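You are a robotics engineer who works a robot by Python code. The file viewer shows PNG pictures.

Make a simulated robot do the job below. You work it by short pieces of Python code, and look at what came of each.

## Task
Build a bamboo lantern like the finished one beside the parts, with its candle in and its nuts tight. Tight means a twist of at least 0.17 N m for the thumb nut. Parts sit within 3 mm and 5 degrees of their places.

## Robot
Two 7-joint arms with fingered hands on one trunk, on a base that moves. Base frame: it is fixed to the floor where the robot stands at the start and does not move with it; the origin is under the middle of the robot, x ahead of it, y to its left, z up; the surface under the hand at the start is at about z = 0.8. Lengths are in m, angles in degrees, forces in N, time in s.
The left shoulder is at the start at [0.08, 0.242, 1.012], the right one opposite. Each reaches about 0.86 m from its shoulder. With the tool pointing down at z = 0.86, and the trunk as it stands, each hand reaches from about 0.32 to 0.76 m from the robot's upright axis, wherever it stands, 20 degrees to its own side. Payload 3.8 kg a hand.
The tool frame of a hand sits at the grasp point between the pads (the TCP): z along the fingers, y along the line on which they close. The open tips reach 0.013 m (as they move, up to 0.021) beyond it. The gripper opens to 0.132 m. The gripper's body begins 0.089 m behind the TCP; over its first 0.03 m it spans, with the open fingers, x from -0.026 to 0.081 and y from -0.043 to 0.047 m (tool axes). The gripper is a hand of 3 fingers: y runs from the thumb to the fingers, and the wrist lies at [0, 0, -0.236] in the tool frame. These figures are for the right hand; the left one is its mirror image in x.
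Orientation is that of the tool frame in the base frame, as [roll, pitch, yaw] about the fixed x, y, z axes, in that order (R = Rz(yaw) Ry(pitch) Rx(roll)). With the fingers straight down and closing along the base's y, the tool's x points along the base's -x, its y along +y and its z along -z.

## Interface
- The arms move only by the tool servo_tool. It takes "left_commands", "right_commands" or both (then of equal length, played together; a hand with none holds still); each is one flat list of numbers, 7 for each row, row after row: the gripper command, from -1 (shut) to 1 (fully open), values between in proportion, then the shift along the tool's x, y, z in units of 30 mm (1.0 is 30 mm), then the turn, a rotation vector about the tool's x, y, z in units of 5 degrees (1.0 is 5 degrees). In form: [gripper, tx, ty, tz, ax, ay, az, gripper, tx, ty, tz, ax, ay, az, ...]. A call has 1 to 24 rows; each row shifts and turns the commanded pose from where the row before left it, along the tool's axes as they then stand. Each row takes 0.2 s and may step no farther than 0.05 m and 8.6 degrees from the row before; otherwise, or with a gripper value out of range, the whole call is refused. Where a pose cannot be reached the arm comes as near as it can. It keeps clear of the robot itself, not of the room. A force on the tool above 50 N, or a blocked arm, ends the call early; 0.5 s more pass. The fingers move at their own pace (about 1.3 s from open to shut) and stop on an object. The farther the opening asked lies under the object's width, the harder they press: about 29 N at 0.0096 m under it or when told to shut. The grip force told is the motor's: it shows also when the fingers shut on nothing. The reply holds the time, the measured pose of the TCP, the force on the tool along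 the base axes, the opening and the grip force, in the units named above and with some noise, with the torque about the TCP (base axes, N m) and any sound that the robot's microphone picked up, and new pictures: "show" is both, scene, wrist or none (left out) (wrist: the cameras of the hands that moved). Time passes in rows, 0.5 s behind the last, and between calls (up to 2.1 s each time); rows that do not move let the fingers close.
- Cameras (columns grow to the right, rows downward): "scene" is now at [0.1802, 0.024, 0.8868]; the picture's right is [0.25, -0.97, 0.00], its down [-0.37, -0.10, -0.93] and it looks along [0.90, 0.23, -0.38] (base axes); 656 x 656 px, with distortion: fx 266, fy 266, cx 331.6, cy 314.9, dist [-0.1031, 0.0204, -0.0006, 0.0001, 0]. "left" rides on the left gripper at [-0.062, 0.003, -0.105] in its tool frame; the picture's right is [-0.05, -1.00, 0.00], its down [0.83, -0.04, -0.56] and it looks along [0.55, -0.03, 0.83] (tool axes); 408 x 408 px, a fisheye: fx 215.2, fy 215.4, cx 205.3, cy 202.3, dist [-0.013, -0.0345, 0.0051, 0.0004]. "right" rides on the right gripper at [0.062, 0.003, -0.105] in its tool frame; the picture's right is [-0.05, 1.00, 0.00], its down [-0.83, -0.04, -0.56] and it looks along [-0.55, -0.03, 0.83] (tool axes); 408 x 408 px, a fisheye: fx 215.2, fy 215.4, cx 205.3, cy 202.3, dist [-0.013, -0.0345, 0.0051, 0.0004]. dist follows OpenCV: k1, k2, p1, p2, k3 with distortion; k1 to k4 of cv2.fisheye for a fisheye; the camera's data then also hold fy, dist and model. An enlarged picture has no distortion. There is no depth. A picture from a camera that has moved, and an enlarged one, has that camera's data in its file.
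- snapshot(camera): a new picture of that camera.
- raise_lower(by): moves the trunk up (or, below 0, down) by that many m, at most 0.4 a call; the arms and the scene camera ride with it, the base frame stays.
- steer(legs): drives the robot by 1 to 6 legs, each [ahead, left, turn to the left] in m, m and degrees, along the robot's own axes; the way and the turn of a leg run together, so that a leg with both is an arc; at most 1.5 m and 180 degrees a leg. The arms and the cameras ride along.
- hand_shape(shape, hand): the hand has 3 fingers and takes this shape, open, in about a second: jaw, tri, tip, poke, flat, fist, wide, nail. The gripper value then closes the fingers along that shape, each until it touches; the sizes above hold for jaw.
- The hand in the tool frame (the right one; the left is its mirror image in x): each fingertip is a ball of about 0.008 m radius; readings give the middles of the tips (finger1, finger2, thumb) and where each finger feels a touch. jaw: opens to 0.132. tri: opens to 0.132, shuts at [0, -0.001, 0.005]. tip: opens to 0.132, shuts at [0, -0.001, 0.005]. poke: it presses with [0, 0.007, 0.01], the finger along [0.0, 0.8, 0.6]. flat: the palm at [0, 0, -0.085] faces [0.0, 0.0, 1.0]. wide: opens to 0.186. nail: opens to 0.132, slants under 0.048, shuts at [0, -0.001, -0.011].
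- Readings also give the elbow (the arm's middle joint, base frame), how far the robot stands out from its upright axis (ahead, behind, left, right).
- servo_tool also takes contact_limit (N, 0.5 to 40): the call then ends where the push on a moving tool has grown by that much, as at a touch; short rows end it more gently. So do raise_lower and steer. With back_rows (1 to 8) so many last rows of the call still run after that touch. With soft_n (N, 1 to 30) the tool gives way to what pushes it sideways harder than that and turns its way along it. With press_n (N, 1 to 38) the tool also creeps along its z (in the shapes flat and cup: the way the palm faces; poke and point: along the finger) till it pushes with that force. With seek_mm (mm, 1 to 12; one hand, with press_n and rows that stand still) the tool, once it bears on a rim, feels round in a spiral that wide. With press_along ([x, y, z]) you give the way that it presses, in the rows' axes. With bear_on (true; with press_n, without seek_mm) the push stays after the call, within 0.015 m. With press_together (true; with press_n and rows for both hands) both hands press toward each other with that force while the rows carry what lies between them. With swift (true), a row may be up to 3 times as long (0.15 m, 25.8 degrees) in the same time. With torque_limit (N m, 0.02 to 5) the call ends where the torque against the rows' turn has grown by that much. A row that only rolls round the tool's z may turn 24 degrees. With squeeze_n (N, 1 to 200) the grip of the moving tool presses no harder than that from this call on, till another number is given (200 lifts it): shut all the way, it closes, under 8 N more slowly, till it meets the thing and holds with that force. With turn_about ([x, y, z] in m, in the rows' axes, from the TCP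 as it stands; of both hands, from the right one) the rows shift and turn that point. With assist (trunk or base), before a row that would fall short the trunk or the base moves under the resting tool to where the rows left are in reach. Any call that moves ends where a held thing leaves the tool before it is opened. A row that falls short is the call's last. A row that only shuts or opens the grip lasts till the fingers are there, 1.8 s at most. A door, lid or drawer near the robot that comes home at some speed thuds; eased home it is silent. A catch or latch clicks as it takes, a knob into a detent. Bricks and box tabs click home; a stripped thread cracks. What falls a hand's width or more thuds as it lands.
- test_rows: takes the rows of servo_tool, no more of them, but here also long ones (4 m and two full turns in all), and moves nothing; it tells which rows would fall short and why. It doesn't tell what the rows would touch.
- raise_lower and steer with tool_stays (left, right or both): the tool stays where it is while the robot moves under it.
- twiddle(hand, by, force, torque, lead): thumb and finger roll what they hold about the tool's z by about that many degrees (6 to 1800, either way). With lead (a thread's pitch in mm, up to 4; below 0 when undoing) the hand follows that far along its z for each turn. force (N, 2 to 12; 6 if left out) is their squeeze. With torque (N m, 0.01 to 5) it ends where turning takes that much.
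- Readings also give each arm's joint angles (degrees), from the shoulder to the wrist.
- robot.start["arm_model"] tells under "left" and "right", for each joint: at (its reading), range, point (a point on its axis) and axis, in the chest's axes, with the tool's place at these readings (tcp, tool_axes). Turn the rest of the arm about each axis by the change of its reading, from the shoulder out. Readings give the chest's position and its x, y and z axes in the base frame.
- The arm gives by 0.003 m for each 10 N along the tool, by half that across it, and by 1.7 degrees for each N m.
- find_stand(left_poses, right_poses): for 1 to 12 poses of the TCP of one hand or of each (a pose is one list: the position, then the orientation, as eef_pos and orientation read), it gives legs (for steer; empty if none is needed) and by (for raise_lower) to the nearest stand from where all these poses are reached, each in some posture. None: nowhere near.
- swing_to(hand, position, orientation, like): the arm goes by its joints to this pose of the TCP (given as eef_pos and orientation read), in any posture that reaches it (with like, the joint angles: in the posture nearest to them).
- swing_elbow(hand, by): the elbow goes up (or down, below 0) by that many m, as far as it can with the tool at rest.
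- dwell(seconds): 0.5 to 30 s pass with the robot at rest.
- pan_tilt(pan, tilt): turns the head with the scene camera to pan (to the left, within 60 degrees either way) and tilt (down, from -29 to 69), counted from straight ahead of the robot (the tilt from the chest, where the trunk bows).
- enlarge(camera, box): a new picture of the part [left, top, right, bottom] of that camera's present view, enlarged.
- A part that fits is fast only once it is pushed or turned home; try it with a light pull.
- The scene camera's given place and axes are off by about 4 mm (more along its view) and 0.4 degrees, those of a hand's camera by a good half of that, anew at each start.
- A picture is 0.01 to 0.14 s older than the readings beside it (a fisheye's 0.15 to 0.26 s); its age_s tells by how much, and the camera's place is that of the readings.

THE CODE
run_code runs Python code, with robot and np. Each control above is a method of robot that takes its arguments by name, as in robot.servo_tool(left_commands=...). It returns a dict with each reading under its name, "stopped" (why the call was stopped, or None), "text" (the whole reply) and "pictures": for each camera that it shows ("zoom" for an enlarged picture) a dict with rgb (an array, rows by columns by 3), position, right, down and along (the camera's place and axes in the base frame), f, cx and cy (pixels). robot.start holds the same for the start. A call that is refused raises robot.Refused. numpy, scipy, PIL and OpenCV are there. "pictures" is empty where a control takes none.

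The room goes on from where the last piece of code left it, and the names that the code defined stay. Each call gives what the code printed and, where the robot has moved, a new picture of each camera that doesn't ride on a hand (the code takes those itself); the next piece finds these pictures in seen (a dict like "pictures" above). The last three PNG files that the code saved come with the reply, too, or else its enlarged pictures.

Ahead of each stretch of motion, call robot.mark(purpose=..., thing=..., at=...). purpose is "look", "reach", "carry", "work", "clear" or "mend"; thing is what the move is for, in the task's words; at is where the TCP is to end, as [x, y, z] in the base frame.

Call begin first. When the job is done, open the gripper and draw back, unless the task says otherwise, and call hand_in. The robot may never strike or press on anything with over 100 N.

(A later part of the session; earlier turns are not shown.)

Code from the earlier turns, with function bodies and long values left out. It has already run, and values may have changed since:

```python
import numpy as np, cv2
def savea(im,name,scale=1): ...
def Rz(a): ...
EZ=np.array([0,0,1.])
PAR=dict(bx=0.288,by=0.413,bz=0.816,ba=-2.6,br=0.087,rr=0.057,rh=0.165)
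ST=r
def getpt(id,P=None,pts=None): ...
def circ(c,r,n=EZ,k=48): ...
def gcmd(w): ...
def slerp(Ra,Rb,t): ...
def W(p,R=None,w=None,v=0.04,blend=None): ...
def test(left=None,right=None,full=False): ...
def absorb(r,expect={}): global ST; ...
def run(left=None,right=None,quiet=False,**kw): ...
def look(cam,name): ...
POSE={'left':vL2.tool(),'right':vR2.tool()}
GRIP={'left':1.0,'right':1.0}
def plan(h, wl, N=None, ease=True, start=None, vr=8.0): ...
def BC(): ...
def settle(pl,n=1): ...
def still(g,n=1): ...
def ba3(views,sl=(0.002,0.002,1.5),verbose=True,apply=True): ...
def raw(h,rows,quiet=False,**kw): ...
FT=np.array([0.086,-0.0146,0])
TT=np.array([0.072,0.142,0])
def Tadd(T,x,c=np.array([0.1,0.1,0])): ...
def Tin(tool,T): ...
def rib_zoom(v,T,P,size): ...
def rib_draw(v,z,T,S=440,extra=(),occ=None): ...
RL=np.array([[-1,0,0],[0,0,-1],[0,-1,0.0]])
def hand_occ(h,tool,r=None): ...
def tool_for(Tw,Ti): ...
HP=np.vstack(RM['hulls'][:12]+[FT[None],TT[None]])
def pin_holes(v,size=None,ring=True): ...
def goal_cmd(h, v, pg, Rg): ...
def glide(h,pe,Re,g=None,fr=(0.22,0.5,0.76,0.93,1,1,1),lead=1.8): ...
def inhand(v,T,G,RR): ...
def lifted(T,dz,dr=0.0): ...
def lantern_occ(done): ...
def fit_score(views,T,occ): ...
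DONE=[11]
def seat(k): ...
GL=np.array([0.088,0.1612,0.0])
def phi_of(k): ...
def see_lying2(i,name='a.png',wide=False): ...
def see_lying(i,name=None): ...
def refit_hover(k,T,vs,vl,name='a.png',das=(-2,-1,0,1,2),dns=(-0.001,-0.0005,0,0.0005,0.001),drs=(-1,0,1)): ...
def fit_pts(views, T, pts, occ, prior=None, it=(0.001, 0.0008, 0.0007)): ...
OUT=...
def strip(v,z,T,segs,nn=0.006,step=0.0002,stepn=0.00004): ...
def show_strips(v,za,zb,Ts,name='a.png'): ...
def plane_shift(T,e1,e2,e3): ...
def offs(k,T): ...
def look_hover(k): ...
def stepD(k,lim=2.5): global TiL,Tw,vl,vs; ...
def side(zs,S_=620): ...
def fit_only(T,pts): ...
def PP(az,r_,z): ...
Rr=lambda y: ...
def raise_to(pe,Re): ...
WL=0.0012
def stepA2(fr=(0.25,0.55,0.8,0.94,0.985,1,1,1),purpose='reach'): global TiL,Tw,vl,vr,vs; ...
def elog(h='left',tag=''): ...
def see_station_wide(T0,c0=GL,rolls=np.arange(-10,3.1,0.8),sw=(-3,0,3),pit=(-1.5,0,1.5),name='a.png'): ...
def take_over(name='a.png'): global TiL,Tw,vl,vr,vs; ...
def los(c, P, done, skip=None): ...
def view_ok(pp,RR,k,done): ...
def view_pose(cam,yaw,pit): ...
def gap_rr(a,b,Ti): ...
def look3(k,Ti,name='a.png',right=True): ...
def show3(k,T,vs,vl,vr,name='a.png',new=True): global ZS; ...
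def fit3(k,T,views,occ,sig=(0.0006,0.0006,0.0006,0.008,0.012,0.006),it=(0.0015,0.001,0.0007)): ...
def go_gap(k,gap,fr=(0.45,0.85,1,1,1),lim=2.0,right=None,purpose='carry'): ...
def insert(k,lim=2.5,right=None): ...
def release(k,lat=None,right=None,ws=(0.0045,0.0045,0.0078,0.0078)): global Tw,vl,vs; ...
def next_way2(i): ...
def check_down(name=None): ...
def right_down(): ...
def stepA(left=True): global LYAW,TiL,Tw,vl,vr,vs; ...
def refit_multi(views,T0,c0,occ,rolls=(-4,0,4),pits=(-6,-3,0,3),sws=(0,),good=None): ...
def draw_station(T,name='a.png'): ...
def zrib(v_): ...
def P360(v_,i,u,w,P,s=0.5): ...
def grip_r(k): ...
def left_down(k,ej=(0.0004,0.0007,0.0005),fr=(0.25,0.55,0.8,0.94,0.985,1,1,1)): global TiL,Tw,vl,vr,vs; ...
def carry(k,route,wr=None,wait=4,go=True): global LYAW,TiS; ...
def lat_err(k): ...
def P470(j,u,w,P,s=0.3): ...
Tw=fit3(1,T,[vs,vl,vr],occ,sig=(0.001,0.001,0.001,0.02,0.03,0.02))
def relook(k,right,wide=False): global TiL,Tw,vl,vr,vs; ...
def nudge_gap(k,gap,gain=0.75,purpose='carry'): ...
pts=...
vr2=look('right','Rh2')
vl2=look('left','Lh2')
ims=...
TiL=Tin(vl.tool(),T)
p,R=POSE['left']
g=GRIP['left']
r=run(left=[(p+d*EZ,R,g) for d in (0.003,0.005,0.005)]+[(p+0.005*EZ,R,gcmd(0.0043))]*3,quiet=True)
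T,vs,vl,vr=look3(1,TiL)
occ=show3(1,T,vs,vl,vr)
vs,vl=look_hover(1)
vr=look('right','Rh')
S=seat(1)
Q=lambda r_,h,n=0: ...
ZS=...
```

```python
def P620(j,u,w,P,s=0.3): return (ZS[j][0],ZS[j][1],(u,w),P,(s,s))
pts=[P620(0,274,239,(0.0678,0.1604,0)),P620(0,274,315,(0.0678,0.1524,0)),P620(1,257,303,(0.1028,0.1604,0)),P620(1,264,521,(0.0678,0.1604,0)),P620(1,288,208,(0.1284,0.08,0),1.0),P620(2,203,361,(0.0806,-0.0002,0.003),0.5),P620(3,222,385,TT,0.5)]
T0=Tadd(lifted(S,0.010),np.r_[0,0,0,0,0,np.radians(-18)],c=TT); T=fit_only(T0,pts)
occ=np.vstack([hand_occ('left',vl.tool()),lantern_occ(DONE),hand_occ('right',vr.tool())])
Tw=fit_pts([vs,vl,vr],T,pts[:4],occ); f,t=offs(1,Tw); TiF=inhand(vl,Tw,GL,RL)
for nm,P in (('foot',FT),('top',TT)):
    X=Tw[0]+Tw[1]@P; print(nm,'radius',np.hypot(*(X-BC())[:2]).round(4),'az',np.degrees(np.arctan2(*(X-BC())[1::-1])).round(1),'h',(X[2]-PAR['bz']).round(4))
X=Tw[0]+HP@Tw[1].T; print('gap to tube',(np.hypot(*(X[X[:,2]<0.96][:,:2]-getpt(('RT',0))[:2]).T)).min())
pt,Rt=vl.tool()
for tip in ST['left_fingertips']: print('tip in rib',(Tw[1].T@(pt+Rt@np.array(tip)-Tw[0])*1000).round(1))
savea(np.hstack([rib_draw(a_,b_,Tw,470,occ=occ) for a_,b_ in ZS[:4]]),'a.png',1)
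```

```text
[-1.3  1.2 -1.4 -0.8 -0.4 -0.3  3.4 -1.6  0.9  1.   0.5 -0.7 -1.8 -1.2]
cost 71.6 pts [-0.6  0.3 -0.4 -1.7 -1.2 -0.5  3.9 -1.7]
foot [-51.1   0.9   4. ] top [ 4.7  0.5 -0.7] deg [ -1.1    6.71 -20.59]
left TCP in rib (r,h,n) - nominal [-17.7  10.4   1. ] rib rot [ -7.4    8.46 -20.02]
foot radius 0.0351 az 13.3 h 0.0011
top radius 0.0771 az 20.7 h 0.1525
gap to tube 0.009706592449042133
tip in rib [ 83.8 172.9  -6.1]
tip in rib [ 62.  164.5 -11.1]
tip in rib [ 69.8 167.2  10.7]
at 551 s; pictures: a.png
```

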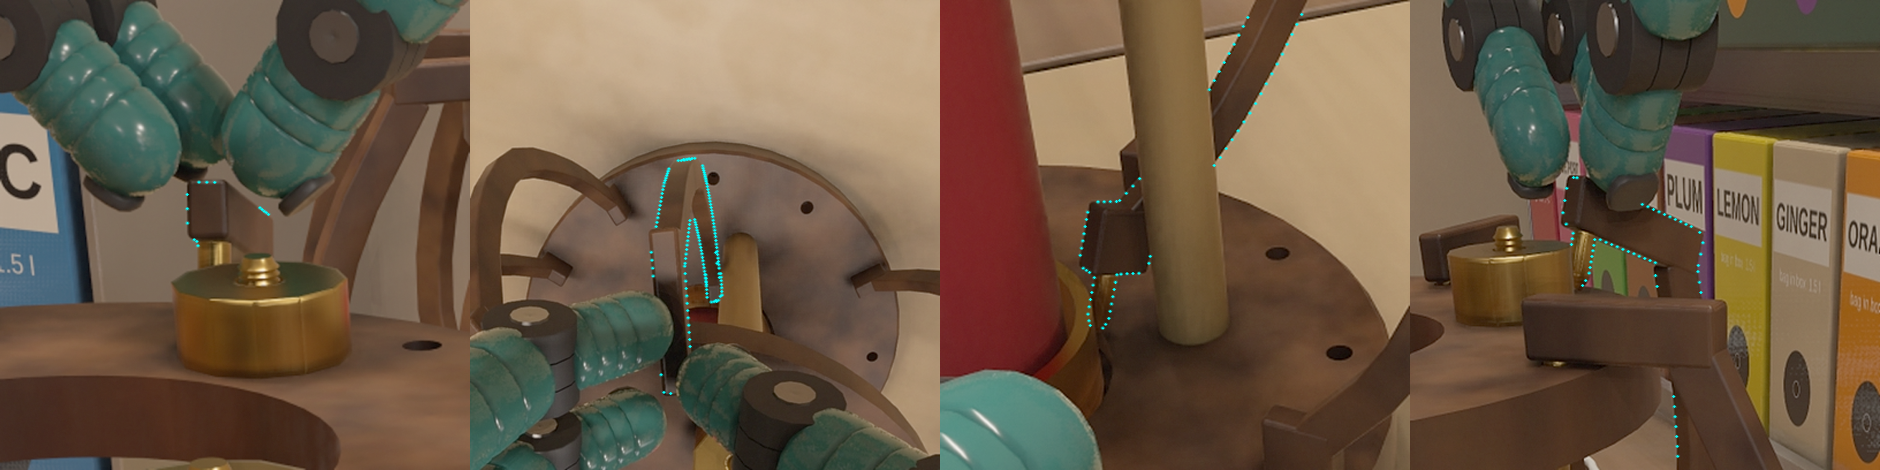

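```python
Gk=np.array([0.0862,0.1614,0.0003])
def grasp_tilt(T,rel):
    Rg=T[1]@Rz(rel)@RL; return T[0]+T[1]@Gk,Rg
def tips_of(p,R,w):
    y=w/2+0.008; o=[]
    for t,s in (((-0.012,y,0.005),1),((0.012,y,0.005),1),((0,-y-0.001,0.004),-1)):
        o.append(np.r_[p+R@np.array(t),0.0085]); o.append(np.r_[p+R@(np.array(t)+[0,s*0.004,0.0065]),0.0045])
    return np.array(o)
ARM=np.array([[r_,h,n] for r_ in np.arange(0.0678,0.103,0.0025) for h in (0.1524,0.1564,0.1604) for n in (-0.003,0.003)]+[list(x) for x in HP[16:]])
def tip_gap(pl,T,w):
    X=T[0]+ARM@T[1].T; return [round(min((np.linalg.norm(X-t[:3],axis=1)-t[3]).min() for t in tips_of(p,R,w))*1000,1) for p,R,g in pl]
for rel in (0,3,5):
    pg,Rg=grasp_tilt(Tw,rel); pe,Re=goal_cmd('left',vl,pg,Rg); p,R=POSE['left']
    a=plan('left',[W(p+0.004*EZ,w=0.020,v=0.003,blend=0.003),W(pe+0.014*Tw[1][:,1],Re,v=0.008,blend=0.006),W(pe,v=0.005)],vr=4.0)
    print(rel,pe,len(a),tip_gap(a,Tw,0.019)); test(left=a)
```

```text
0 [0.373  0.4314 0.9874] 11 [np.float64(8.2), np.float64(9.2), np.float64(8.9), np.float64(8.4), np.float64(8.1), np.float64(8.0), np.float64(7.6), np.float64(5.9), np.float64(5.1), np.float64(5.1), np.float64(5.1)]
rows 11 | left hand would fall short: row 7, 8 (row 7: the arm is stretched; short by 0.003 m and 2.0 degrees; the last pose is in reach with the trunk moved by -0.05 m; with assist the robot looks for a place from which the rows are in reach)
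3 [0.373  0.4314 0.9874] 11 [np.float64(8.2), np.float64(9.0), np.float64(8.9), np.float64(8.3), np.float64(8.0), np.float64(7.8), np.float64(7.1), np.float64(5.5), np.float64(5.1), np.float64(5.1), np.float64(5.1)]
rows 11 | left hand would fall short: row 8 (row 8: the arm is stretched; short by 0.006 m and 2.0 degrees; the last pose is in reach with the trunk moved by -0.05 m; with assist the robot looks for a place from which the rows are in reach)
5 [0.373  0.4314 0.9874] 10 [np.float64(8.2), np.float64(9.2), np.float64(8.7), np.float64(8.1), np.float64(7.8), np.float64(7.3), np.float64(5.6), np.float64(5.2), np.float64(5.2), np.float64(5.1)]
rows 10 | every row is in reach
at 551 s; pictures: scene
```

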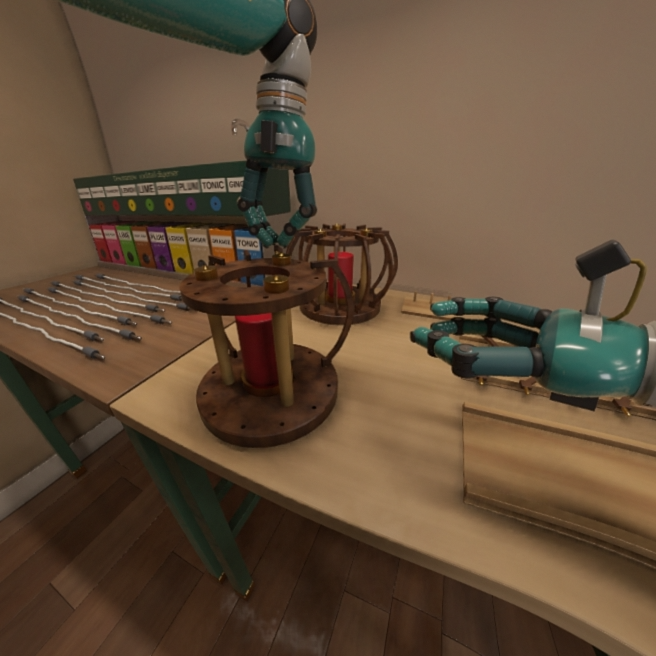

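```python
Gk=np.array([0.0862,0.1620,0.0003]); rel=4
pg,Rg=grasp_tilt(Tw,rel); pe,Re=goal_cmd('left',vl,pg,Rg); p,R=POSE['left']; pe=pe+0.8*((np.array(ST['left_eef_pos'])-p)-np.array([0.0001,0.0007,-0.0002]))
a=settle(plan('left',[W(p+0.003*EZ,w=0.020,v=0.002,blend=0.002),W(pe+0.005*EZ-0.002*Tw[1][:,0],slerp(R,Re,0.9),v=0.006,blend=0.004),W(pe,Re,v=0.004)],vr=3.5),2)
print(len(a),min(tip_gap(a,Tw,0.019)),tip_gap(a[:2],Tw,0.005))
if test(left=a):
    robot.mark(purpose='mend',thing='rib',at=list(pe))
    r=run(left=a,contact_limit=1.5,quiet=True); print(r['stopped'],r['left_joint angles'],r['left_fingertips']); elog('left','regrasp')
    def look_lean(T):
        global ZS
        vs,vl=look_hover(1); vr=look('right','Rh'); pin_holes(vr,60); ba3([vr],sl=(1e-6,1e-6,1e-4),apply=False,verbose=False)
        ZS=[(vs,rib_zoom(vs,T,(0.08,0.155,0),45)),(vl,rib_zoom(vl,T,(0.10,0.14,0),130)),(vr,rib_zoom(vr,T,(0.095,0.02,0),60)),(vr,rib_zoom(vr,T,(0.09,0.15,0),50))]
        occ=np.vstack([hand_occ('left',vl.tool()),lantern_occ(DONE),hand_occ('right',vr.tool())])
        T=fit_pts([vs,vl,vr],T,[],occ,prior=(T,(0.0008,0.0008,0.0008,0.01,0.02,0.01)),it=(0.0015,0.001,0.0007)); offs(1,T); inhand(vl,T,GL,RL); print('score',fit_score([vs,vl,vr],T,occ))
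        savea(np.hstack([rib_draw(a_,b_,T,470,occ=occ) for a_,b_ in ZS]),'a.png',1); return T,vs,vl,vr
    Tw,vs,vl,vr=look_lean(Tw); pt,Rt=vl.tool()
    for tip in ST['left_fingertips']: print('tip in rib',(Tw[1].T@(pt+Rt@np.array(tip)-Tw[0])*1000).round(1))
```

```text
12 5.0 [np.float64(2.3), np.float64(3.0)]
rows 12 | every row is in reach
None [102.3, 16.8, -78.6, 15.9, -77.4, 106.0, -66.9] [[-0.0127, 0.0179, 0.0065], [0.0128, 0.0181, 0.0056], [0.0, -0.0191, 0.0045]]
left regrasp reading - command [-1.8  1.1  0.3]
lantern moved [-0.  0.] mm -0.0 deg; rms 0.34 [('Lh', 8, [0.4, -0.6, 0.5], [-0.01, -0.02, 0.01])]
cost 46.6 pts [ 0.4 -0.1 -0.3 -0.7  0.4 -0.5]
foot [-51.5   1.1   5. ] top [ 4.9  0.5 -0.7] deg [ -1.44   7.19 -20.85]
left TCP in rib (r,h,n) - nominal [-4.3 -0.4 -0.2] rib rot [-0.3   0.8  -4.72]
score 257.5542157908598
tip in rib [ 97.1 155.5 -17.9]
tip in rib [ 71.6 154.3 -18.5]
tip in rib [ 83.8 156.2  18.9]
at 554 s; pictures: scene, a.png
```

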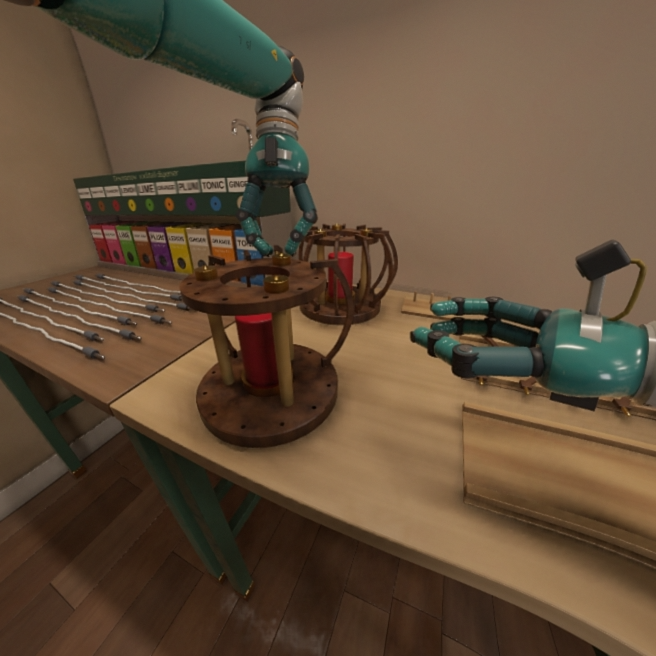

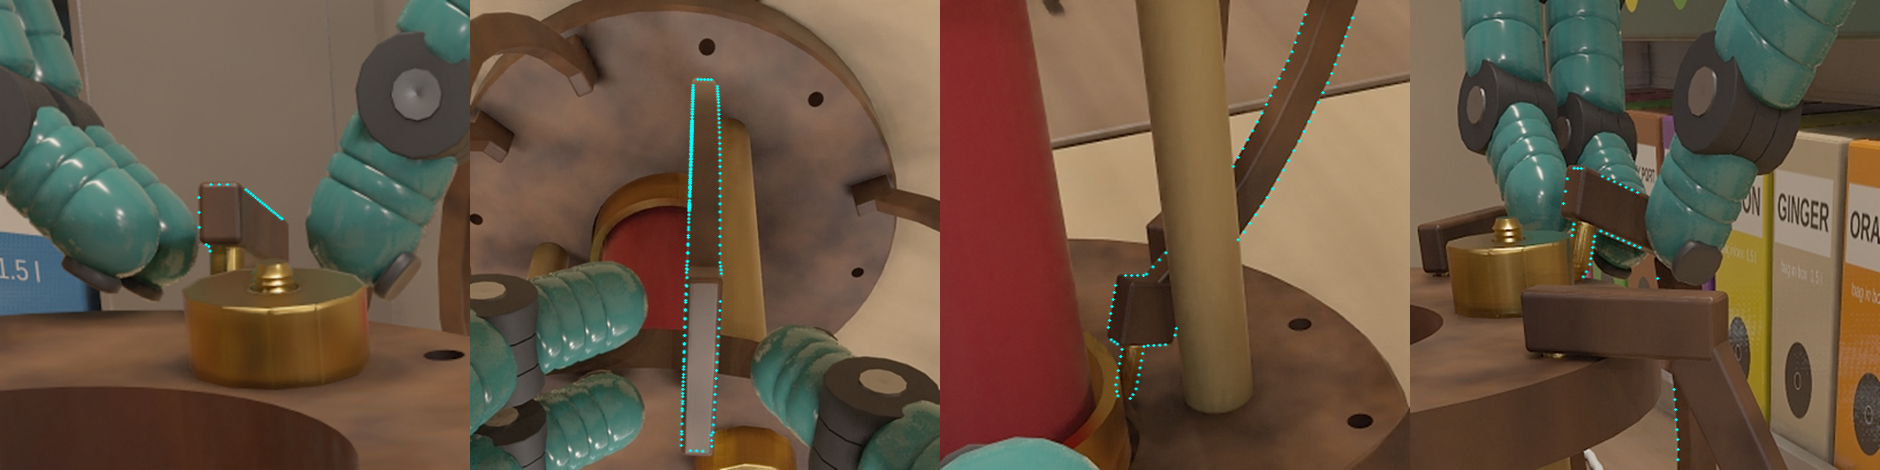

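```python
TiC=Tin(POSE['left'],Tw); TiL=Tin(vl.tool(),Tw); S=seat(1); Th=lifted(S,0.0141+0.007); c0=Tw[0]+Tw[1]@Gk; c1=Th[0]+Th[1]@Gk; g=gcmd(WL)
rows=[]; info=[]; FB=np.array([[r_,h,n] for r_ in (0.0806,0.088,0.095) for h in (0,0.007,0.014) for n in (-0.003,0.003)]+[list(x) for x in HP[16:60]])
for f,up,dn in ((0.0,0.003,0.0),(0.04,0.006,0.001),(0.14,0.006,0.0025),(0.28,0.0055,0.0035),(0.44,0.005,0.0035),(0.6,0.004,0.003),(0.75,0.003,0.002),(0.87,0.002,0.001),(0.96,0.001,0.0003),(1,0,0),(1,0,0),(1,0,0),(1,0,0),(1,0,0)):
    Rw=slerp(Tw[1],Th[1],f); c=c0+(c1-c0)*f+up*EZ-dn*S[1][:,2]; Tf=(c-Rw@Gk,Rw); rows.append((*tool_for(Tf,TiC),g))
    X=Tf[0]+FB@Rw.T; F=Tf[0]+Rw@FT; info.append((round((F[2]-PAR['bz'])*1000,1),round(np.hypot(*(F-BC())[:2])*1000),round(((Tf[0]+Rw@TT)[2]-PAR['gz1'])*1000,1),round(np.hypot(*(X[:,:2]-getpt(('RT',0))[:2]).T).min()*1000,1)))
print([tuple(map(float,x)) for x in info])
if min(x[0] for x in info)>2.5 and min(x[3] for x in info)>8.4 and test(left=rows):
    robot.mark(purpose='mend',thing='rib',at=list(rows[-1][0]))
    r=raw('left',still(g,1),squeeze_n=11,quiet=True); t=r.get('left_touch'); print(r['left_gripper_width'],r['left_finger_force'],r['left_fingertips'],t)
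    if t and all(x is not None for x in t):
        r=run(left=rows,quiet=True); print(r['stopped'],r['left_gripper_width'],r['left_finger_force'],r['left_fingertips'],r.get('left_touch')); elog('left','hover')
        relook(1,True,wide=True)
```

```text
[(4.3, 35.0, 3.4, 8.9), (7.1, 37.0, 6.8, 9.9), (6.7, 41.0, 7.9, 11.6), (6.1, 48.0, 8.9, 12.7), (6.0, 56.0, 10.2, 13.0), (6.0, 65.0, 11.0, 15.3), (6.5, 73.0, 11.8, 19.5), (7.1, 79.0, 12.2, 23.7), (7.5, 84.0, 12.4, 27.2), (7.2, 86.0, 11.9, 28.8), (7.2, 86.0, 11.9, 28.8), (7.2, 86.0, 11.9, 28.8), (7.2, 86.0, 11.9, 28.8), (7.2, 86.0, 11.9, 28.8)]
rows 14 | every row is in reach
0.0041 10.5 [[-0.0124, 0.0081, 0.0043], [0.012, 0.0098, 0.0051], [0.0003, -0.0084, 0.0047]] [[-0.0113, 0.003, 0.005], [0.0118, 0.0048, 0.0049], [0.0, -0.002, 0.0041]]
None 0.0035 10.9 [[-0.0124, 0.0079, 0.0045], [0.0119, 0.0081, 0.0041], [0.0007, -0.0063, 0.0024]] [[-0.0117, 0.0034, 0.0041], [0.0123, 0.0045, 0.0041], [-0.0006, -0.0018, 0.0035]]
left hover reading - command [-0.7 -0.2  1.7]
lantern moved [-0.  0.] mm -0.0 deg; rms 0.38 [('Lh', 5, [0.9, -0.1, 0.2], [0.03, -0.01, 0.03])]
lantern moved [-0. -0.] mm 0.0 deg; rms 0.45 [('Rh', 9, [0.0, 0.9, 0.7], [0.02, -0.09, -0.01])]
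foot [1.2 8.2 0.1] top [ 1.  12.8  1.1] deg [0.32 0.35 0.08]
[[131.1, -3.0, 0.0, -1.0], [134.6, -3.0, 0.0, 0.0], [137.5, -3.0, 0.0, -0.5]]
cost 49.1 pts [-0.1  1.7 -0.6 -0.4 -0.9 -0.3]
foot [-1.1 10.1  9.5] top [ 0.7 14.7  1.1] deg [-2.99 -1.27 -0.6 ]
left TCP in rib (r,h,n) - nominal [-4.2 -2.1  0.5] rib rot [-3.68 -0.67 -5.37]
score 198
at 559 s; pictures: scene, a.png
```

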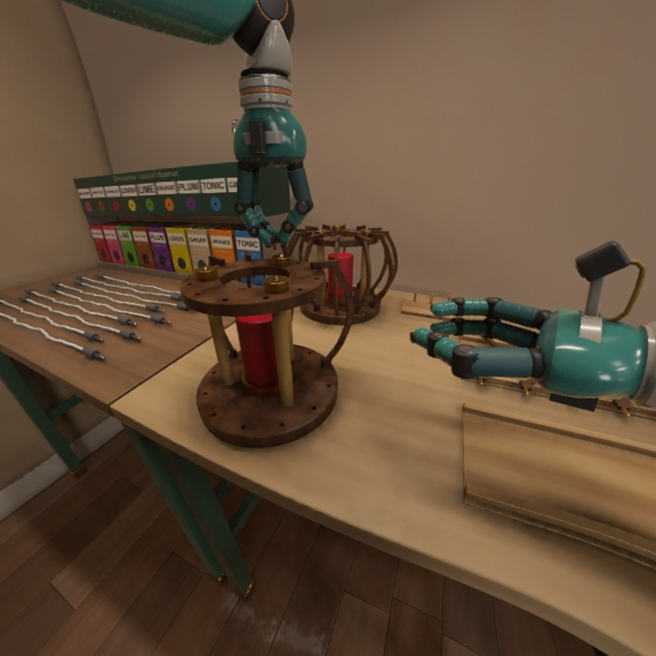

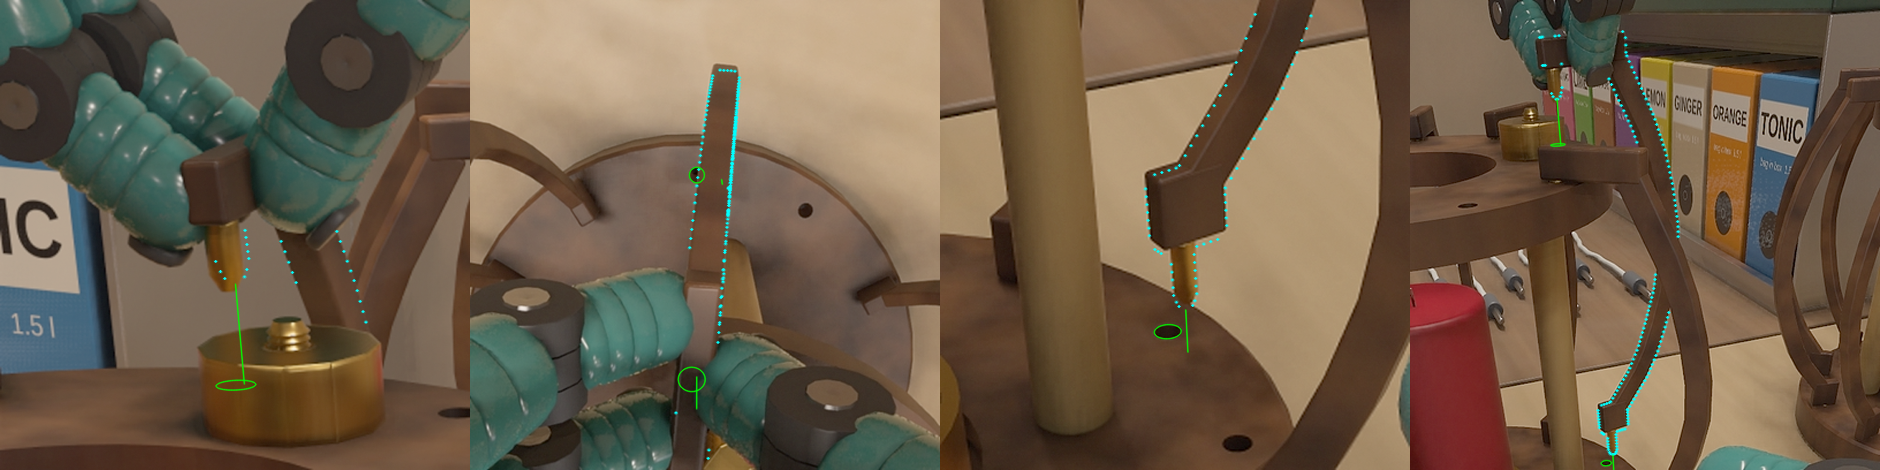

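```python
def manual(k,pts,name='a.png'):
    global Tw,TiL
    T=fit_only(Tw,pts); occ=show3(k,T,vs,vl,vr,name=None,new=False); views=[v_ for v_ in (vs,vl,vr) if v_ is not None]
    Tw=fit_pts(views,T,pts,occ,prior=(T,(0.002,0.002,0.002,0.03,0.04,0.03))); offs(k,Tw); TiL=inhand(vl,Tw,GL,RL); show3(k,Tw,vs,vl,vr,name=name,new=False); print('score',round(fit_score(views,Tw,occ)))
    pt,Rt=vl.tool()
    for tip in ST['left_fingertips']: print('tip in rib',(Tw[1].T@(pt+Rt@np.array(tip)-Tw[0])*1000).round(1))
manual(1,[P470(0,230,292,TT),P470(2,247,308,FT),P470(1,256,64,(0.1284,0.08,0),0.4),P470(1,234,285,(0.1028,0.1604,0),0.4),P470(0,199,160,(0.0678,0.1604,0),0.5)])
```

```text
[-0.  -0.4  0.3 -0.8  0.3  1.6 -0.5 -1.   0.6  1.5]
cost 50.6 pts [-0.4 -0.8 -1.3 -3.4 -0.6  1.1 -0.  -1.   0.7  1.3  0.   0.1  0.1  0.3 -0.1  0. ]
foot [1.1 9.1 6.1] top [ 0.9 13.6 -0. ] deg [-1.94 -3.05  0.15]
left TCP in rib (r,h,n) - nominal [-4.1 -1.2  0.9] rib rot [-2.7  -2.5  -4.62]
score 182
tip in rib [ 96.2 156.9  -7.7]
tip in rib [ 72.  155.3  -6.8]
tip in rib [ 83.7 157.3   7.1]
at 559 s; pictures: a.png
```

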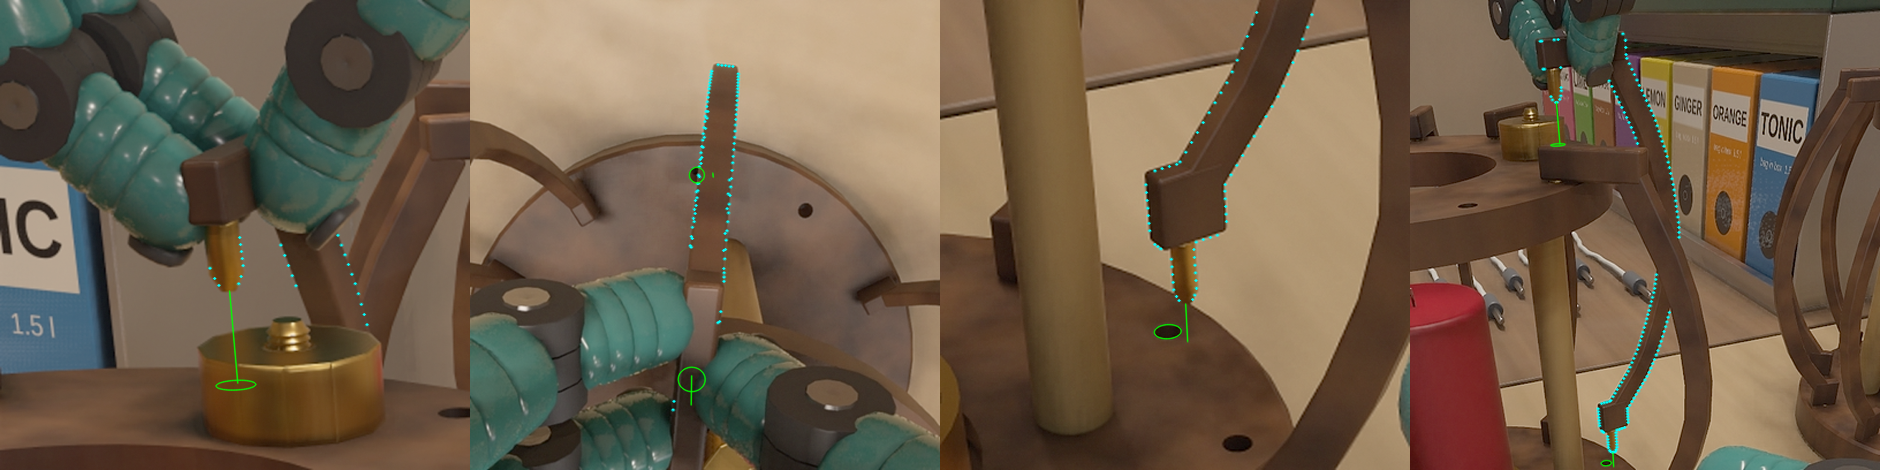

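```python
def strips(Ts,name='b.png'):
    T=Ts[0]; za=rib_zoom(vl,T,(0.086,0.16,0),68); zb=rib_zoom(vl,T,(0.117,0.125,0),68); za['rib']=zb['rib']=False; o=[]
    for T in Ts:
        a,_,ns=strip(vl,za,T,[(OUT[0]-[0.002,0],OUT[1])],step=0.00012,stepn=0.000025); b,_,_=strip(vl,zb,T,list(zip(OUT[2:-1],OUT[3:])),step=0.00025,stepn=0.000025)
        im=np.vstack([b[::-1],a[::-1]]).astype(float); im=(255*np.clip((im-15)/150,0,1)**0.75).astype(np.uint8).copy()
        for n_ in (-0.003,0.003): im[::12,np.argmin(abs(ns-n_))]=(0,255,255); im[1::12,np.argmin(abs(ns-n_))]=(0,255,255)
        o.append(im); print('camera in rib',(T[1].T@(vl.pose(vl.d)[0]-T[0])*1000).round(1))
    savea(np.hstack(o),name,1)
strips([Tw])
z=rib_zoom(vr,Tw,(0.088,-0.003,0),20); savea(rib_draw(vr,z,Tw,640,extra=[circ(getpt(('B',1)),0.00285)]),'a.png',1); z['rib']=False
```

```text
camera in rib [138.8 270.2  -0.5]
at 559 s; pictures: b.png, a.png
```

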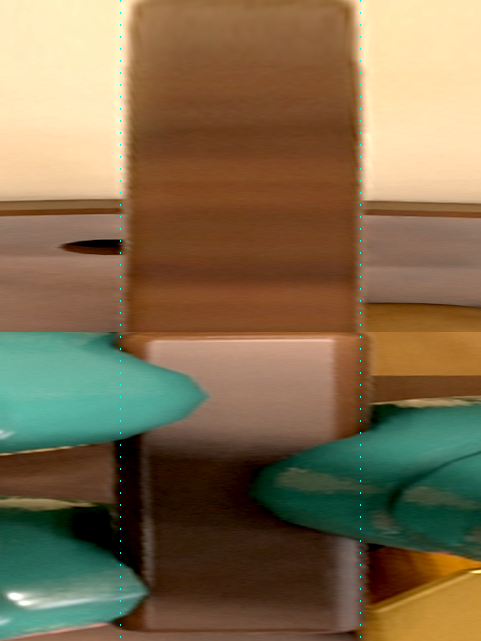

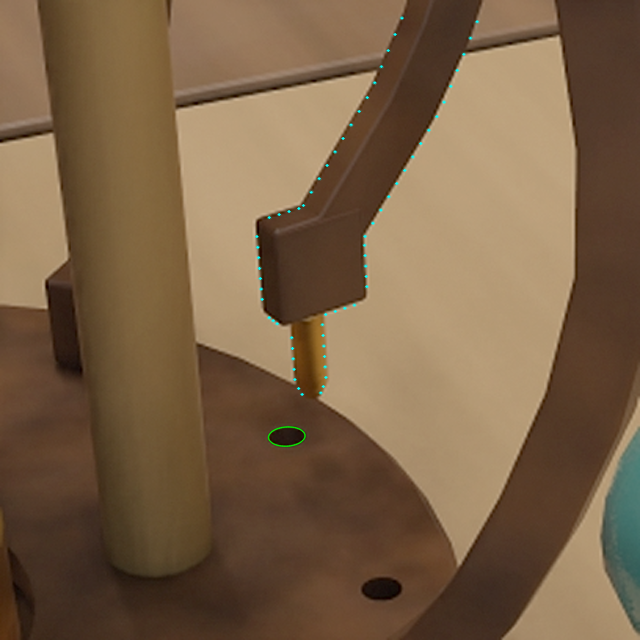

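```python
EJ=np.array([-0.0001,0.0006,-0.0001])
def go_gap(k,gap,fr=(0.15,0.45,0.8,1,1,1,1),lim=1.5,right=None,purpose='carry',bias=(0,-0.0002),wj=0.5):
    S=seat(k); Tg=lifted(S,0.0141+gap); Tg=(Tg[0]+bias[0]*S[1][:,0]+bias[1]*S[1][:,2],Tg[1])
    pe,Re=goal_cmd('left',vl,*tool_for(Tg,TiL)); pe=pe+wj*((np.array(ST['left_eef_pos'])-POSE['left'][0])-EJ); a=glide('left',pe,Re,fr=fr,lead=1.3)
    robot.mark(purpose=purpose,thing='rib',at=list(tool_for(S,TiL)[0]))
    if right is not None:
        n=max(len(a),len(right)); a=settle(a,n-len(a)); right=settle(right,n-len(right))
    r=run(left=a,right=right,contact_limit=lim,quiet=True); print(r['stopped'],r['left_ft_force'],r['left_fingertips'],r['left_gripper_width'],r['left_finger_force']); elog('left','gap'); return r
go_gap(1,0.0028,purpose='mend'); relook(1,True); print(np.round(lat_err(1),4)); strips([Tw])
```

```text
None [0.4, -0.3, 0.3] [[-0.0124, 0.0079, 0.0045], [0.0119, 0.0081, 0.0041], [0.0007, -0.0063, 0.0024]] 0.0035 10.9
left gap reading - command [-0.2  0.6 -0.4]
lantern moved [-0.  0.] mm -0.0 deg; rms 0.28 [('Lh', 4, [0.1, -0.2, 0.5], [0.02, 0.01, 0.03])]
lantern moved [-0. -0.] mm -0.0 deg; rms 0.53 [('Rh', 5, [0.5, 1.2, 0.8], [0.04, -0.05, 0.01])]
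foot [-1.5  3.6  0. ] top [-1.   8.3 -0.5] deg [-0.22  0.25 -0.16]
cost 23.2 pts [-0.1  0.5  0.3  0.5 -0.1  0.4]
foot [-1.2  3.9 -0.5] top [-1.   8.6 -0.4] deg [ 0.02  0.16 -0.04]
left TCP in rib (r,h,n) - nominal [-4.1 -1.5  0.8] rib rot [-2.47 -2.59 -4.49]
score 169
[0.0013 0.001  0.0002 0.0039]
camera in rib [139.1 269.8  -1.3]
at 560 s; pictures: scene, a.png, b.png
```

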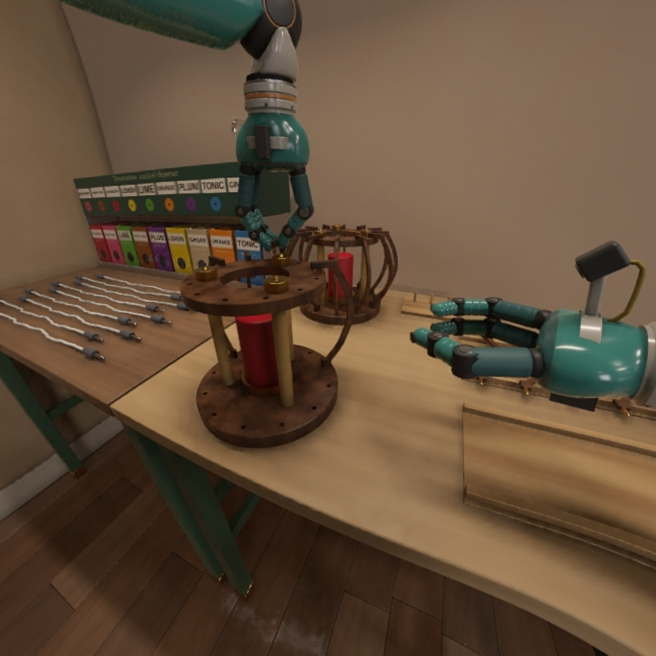

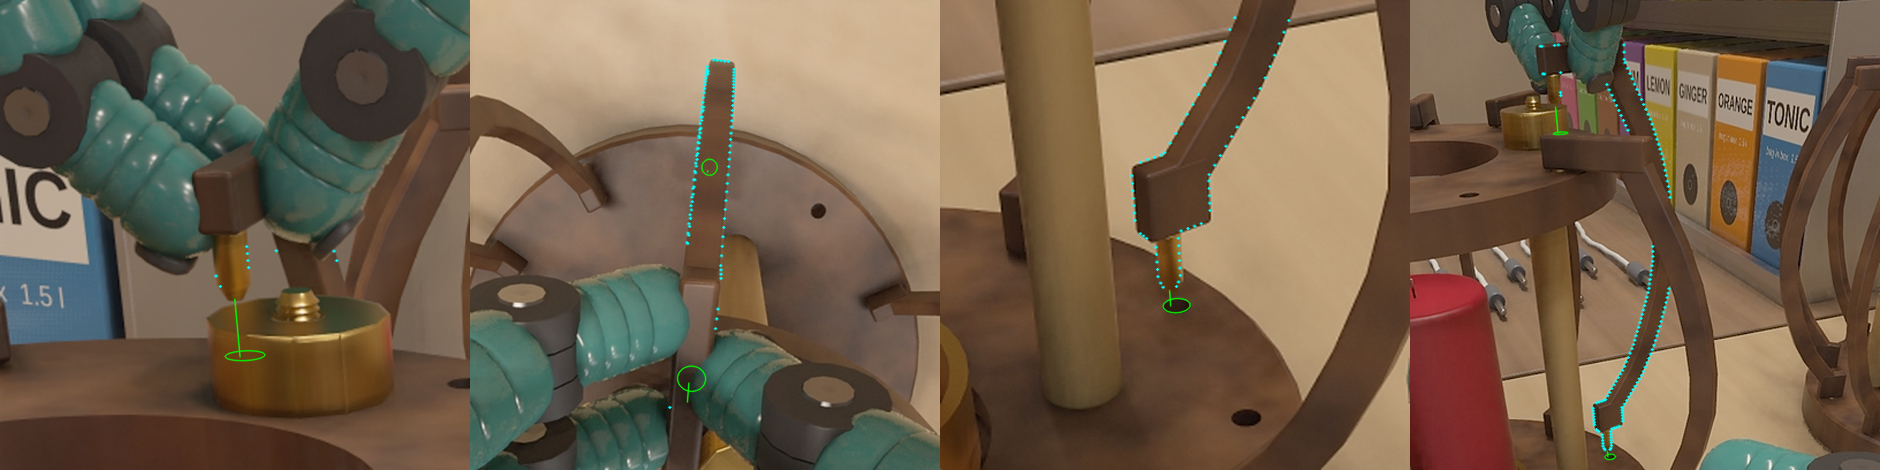

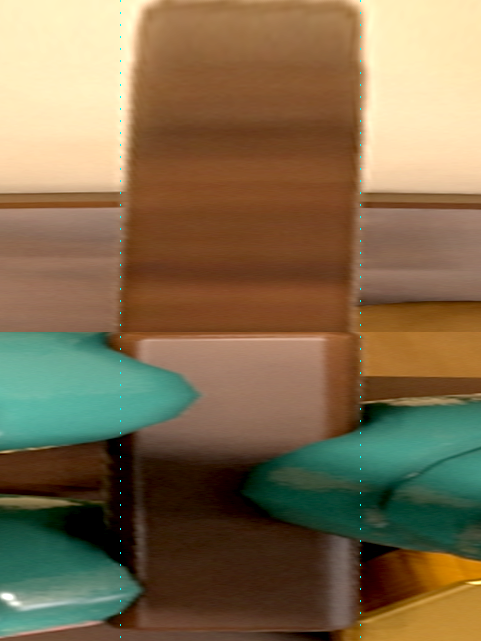

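```python
Tw=plane_shift(Tw,-0.19,-0.19,0.22); TiL=inhand(vl,Tw,GL,RL); offs(1,Tw)
def nudge_gap(k,gap,gain=0.8,purpose='carry',bias=(0,-0.0002)):
    S=seat(k); f=Tw[0]+Tw[1]@FT-getpt(('B',k)); t=Tw[0]+Tw[1]@TT-getpt(('G',k,'1')); p,R=POSE['left']; g=GRIP['left']
    lat=-((0.8*f+0.2*t)*[1,1,0]-bias[0]*S[1][:,0]-bias[1]*S[1][:,2])*gain; D=max(0,f[2]-gap)
    a=[(p+l*lat-d*D*EZ,R,g) for l,d in ((0.4,0.15),(0.85,0.45),(1,0.8),(1,1),(1,1))]
    robot.mark(purpose=purpose,thing='rib',at=list(tool_for(seat(k),TiL)[0]))
    r=run(left=a,contact_limit=1.5,quiet=True); print(r['stopped'],r['left_ft_force'],r['left_fingertips']); elog('left','gap2')
nudge_gap(1,0.002,purpose='mend'); relook(1,True); print(np.round(lat_err(1),4)); strips([Tw])
```

```text
left TCP in rib (r,h,n) - nominal [-4.1 -1.5  0.9] rib rot [-2.76 -2.58 -4.5 ]
foot [-1.2  3.9  0.2] top [-1.   8.6 -0.5] deg [-0.27  0.16 -0.04]
None [0.3, -1.0, -0.4] [[-0.0127, 0.0085, 0.0051], [0.0119, 0.0081, 0.0041], [0.0003, -0.007, 0.0047]]
left gap2 reading - command [-0.4 -0.3  0. ]
lantern moved [-0. -0.] mm -0.0 deg; rms 0.27 [('Lh', 4, [0.3, 0.3, 0.4], [0.02, -0.01, 0.02])]
lantern moved [ 0. -0.] mm 0.0 deg; rms 0.44 [('Rh', 9, [-0.0, 0.9, 0.7], [0.02, -0.09, -0.01])]
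foot [0.  1.9 0.2] top [ 0.2  6.5 -0.5] deg [-0.27  0.13 -0.04]
cost 86.1 pts [-1.2  0.2  1.1  2.   2.4  0.5]
foot [-0.2  2.  -1.9] top [-0.5  6.6  0.3] deg [0.64 1.78 0.14]
left TCP in rib (r,h,n) - nominal [-3.3 -1.6  0.2] rib rot [-1.79 -0.96 -4.33]
score 122
[0.0019 0.0005 0.0022 0.002 ]
camera in rib [140.2 269.5  -1.4]
at 562 s; pictures: scene, a.png, b.png
```

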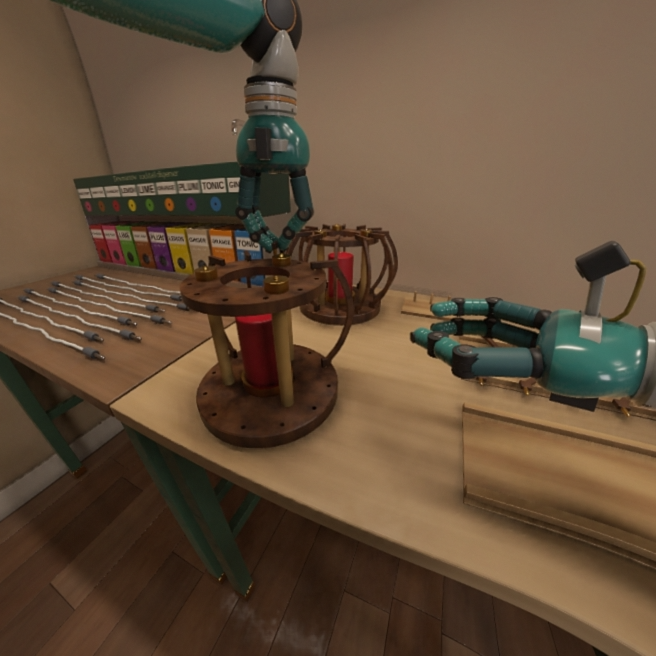

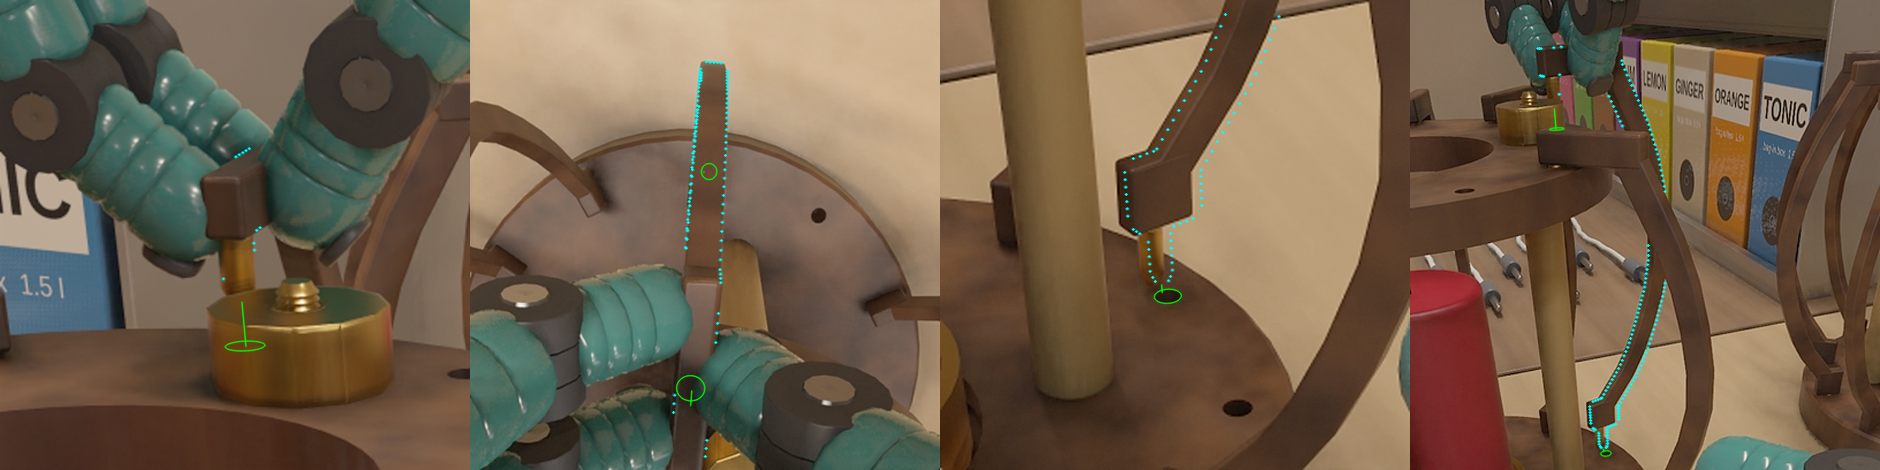

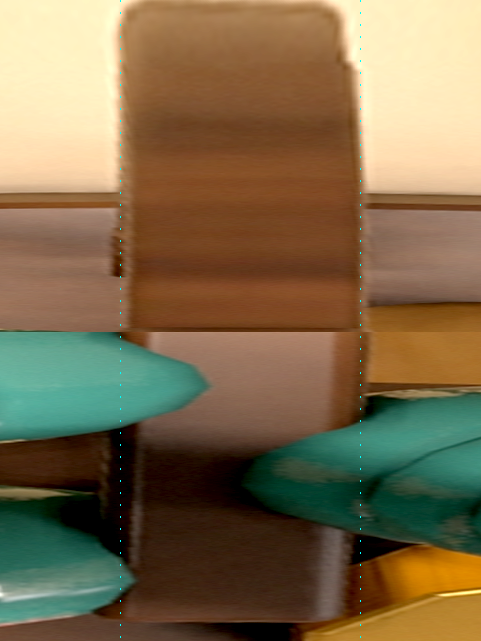

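```python
r=robot.dwell(seconds=1.0); print(r['left_ft_force'],r['left_fingertips'],r.get('left_touch'),r['left_gripper_width'],r['left_finger_force'],r['left_eef_pos'])
ST.update({k_:v_ for k_,v_ in r.items() if k_ not in ('pictures','text')})
relook(1,True,wide=True); print(np.round(lat_err(1),4)); strips([Tw])
```

```text
[-1.0, -0.4, -0.3] [[-0.0127, 0.0085, 0.0051], [0.0119, 0.0081, 0.0041], [0.0003, -0.007, 0.0047]] [[-0.0107, 0.0031, 0.0052], [0.0111, 0.0038, 0.0048], [-0.0001, -0.0025, 0.0044]] 0.002 11.0 [0.3618, 0.4244, 0.9988]
lantern moved [-0. -0.] mm -0.0 deg; rms 0.28 [('Lh', 4, [0.4, 0.3, 0.4], [0.02, -0.0, 0.02])]
lantern moved [ 0. -0.] mm 0.0 deg; rms 0.38 [('Rh', 10, [-0.0, 0.7, 0.7], [0.01, -0.07, -0.01])]
foot [-0.2  2.1 -1.9] top [-0.5  6.7  0.3] deg [0.64 1.78 0.14]
[[129.9, 0.5, 0.0, 0.5], [153.7, 0.5, 0.0, 0.0], [158.5, 0.5, 0.0, -0.5]]
cost 31.0 pts [ 0.8 -0.3  0.   0.3 -0.7 -0.1]
foot [-1.3  1.8 -4.2] top [ 0.1  6.6 -0.3] deg [ 1.37  0.63 -0.46]
left TCP in rib (r,h,n) - nominal [-4.1 -1.3  0.3] rib rot [-1.09 -2.15 -4.89]
score 197
[0.0043 0.0003 0.0041 0.0018]
camera in rib [138.2 270.3  -3.9]
at 563 s; pictures: scene, a.png, b.png
```

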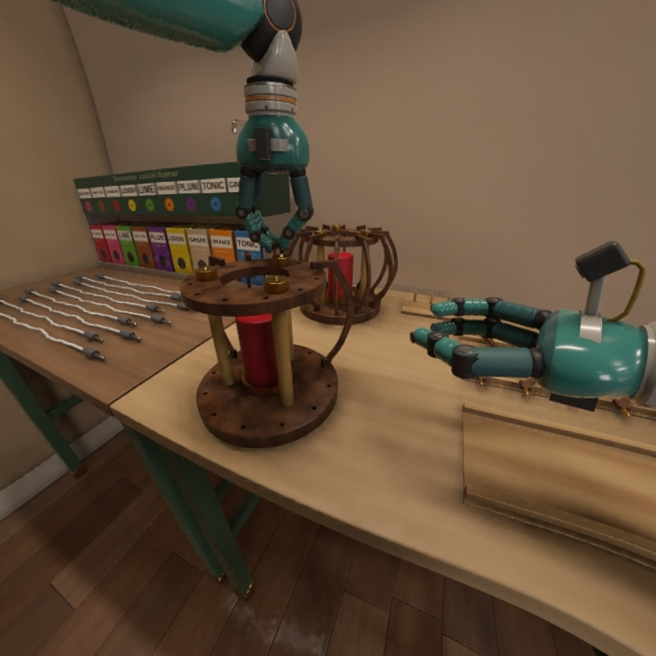

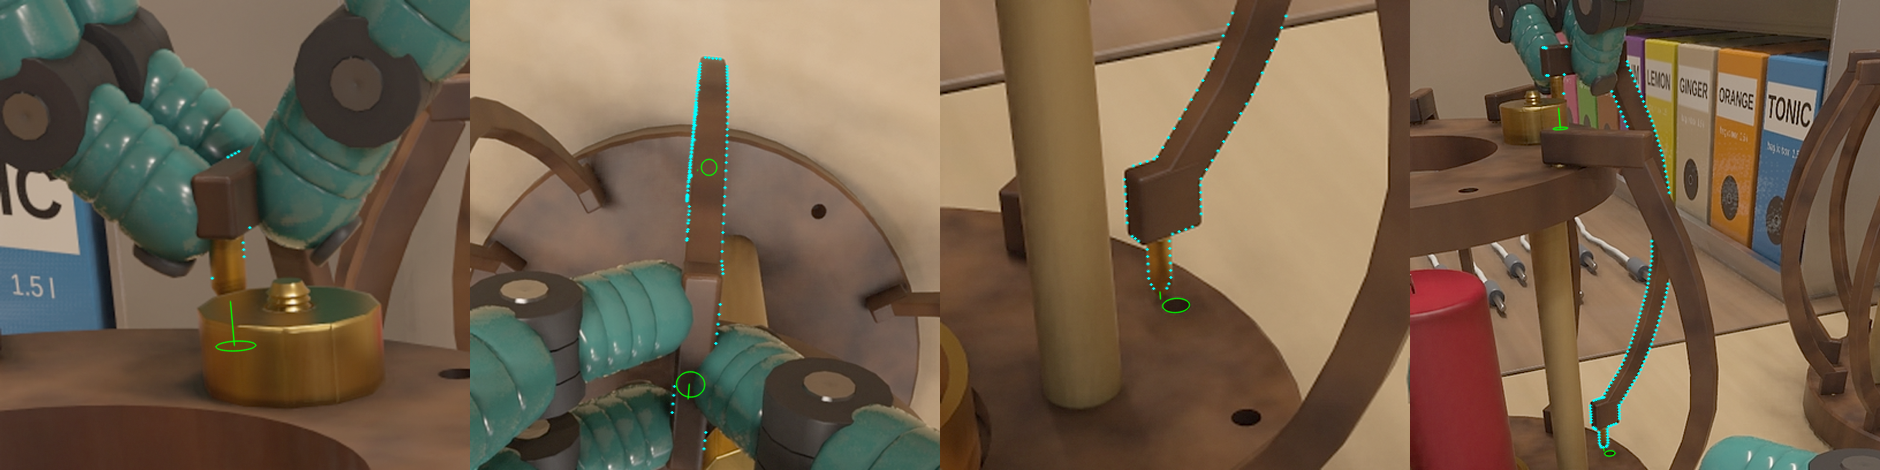

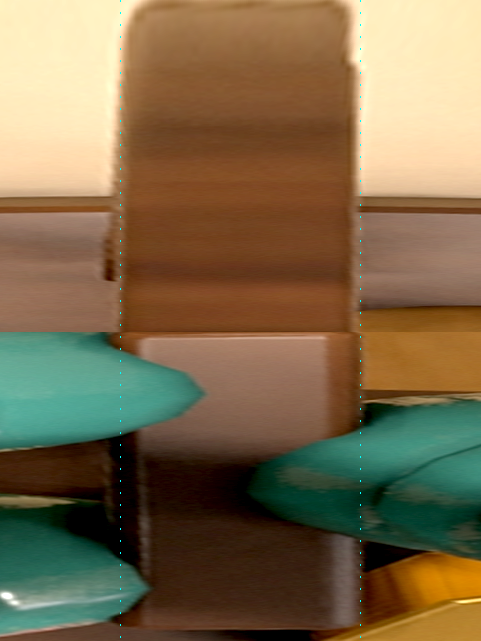

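```python
Tw=plane_shift(Tw,-0.06,-0.13,-0.05); TiL=inhand(vl,Tw,GL,RL)
go_gap(1,0.002,fr=(0.25,0.6,0.9,1,1,1),purpose='mend',wj=0.2); relook(1,True); print(np.round(lat_err(1),4)); strips([Tw])
```

```text
left TCP in rib (r,h,n) - nominal [-4.1 -1.3  0.4] rib rot [-1.18 -2.03 -4.89]
None [-0.4, 0.6, -0.4] [[-0.0127, 0.0085, 0.0051], [0.0119, 0.0081, 0.0041], [0.0003, -0.007, 0.0047]] 0.0018 10.7
left gap reading - command [-0.8 -0.4 -0.9]
lantern moved [-0. -0.] mm -0.0 deg; rms 0.43 [('Lh', 4, [0.6, 0.3, 0.6], [0.03, -0.01, 0.04])]
lantern moved [-0. -0.] mm 0.0 deg; rms 0.45 [('Rh', 8, [0.0, 0.8, 0.8], [0.03, -0.08, -0.01])]
foot [-1.4  1.8  0. ] top [-0.5  6.6  0.4] deg [ 0.13  0.02 -0.27]
cost 27.9 pts [-0.3  0.1  0.1  0.3 -0.3  0.1]
foot [-1.4  1.9 -0.3] top [-0.7  6.6  0.4] deg [ 0.25 -0.16 -0.24]
left TCP in rib (r,h,n) - nominal [-3.9 -1.4  0.3] rib rot [-1.07 -2.22 -4.85]
score 192
[0.0015 0.0008 0.001  0.0019]
camera in rib [138.5 270.2  -3.9]
at 564 s; pictures: scene, a.png, b.png
```

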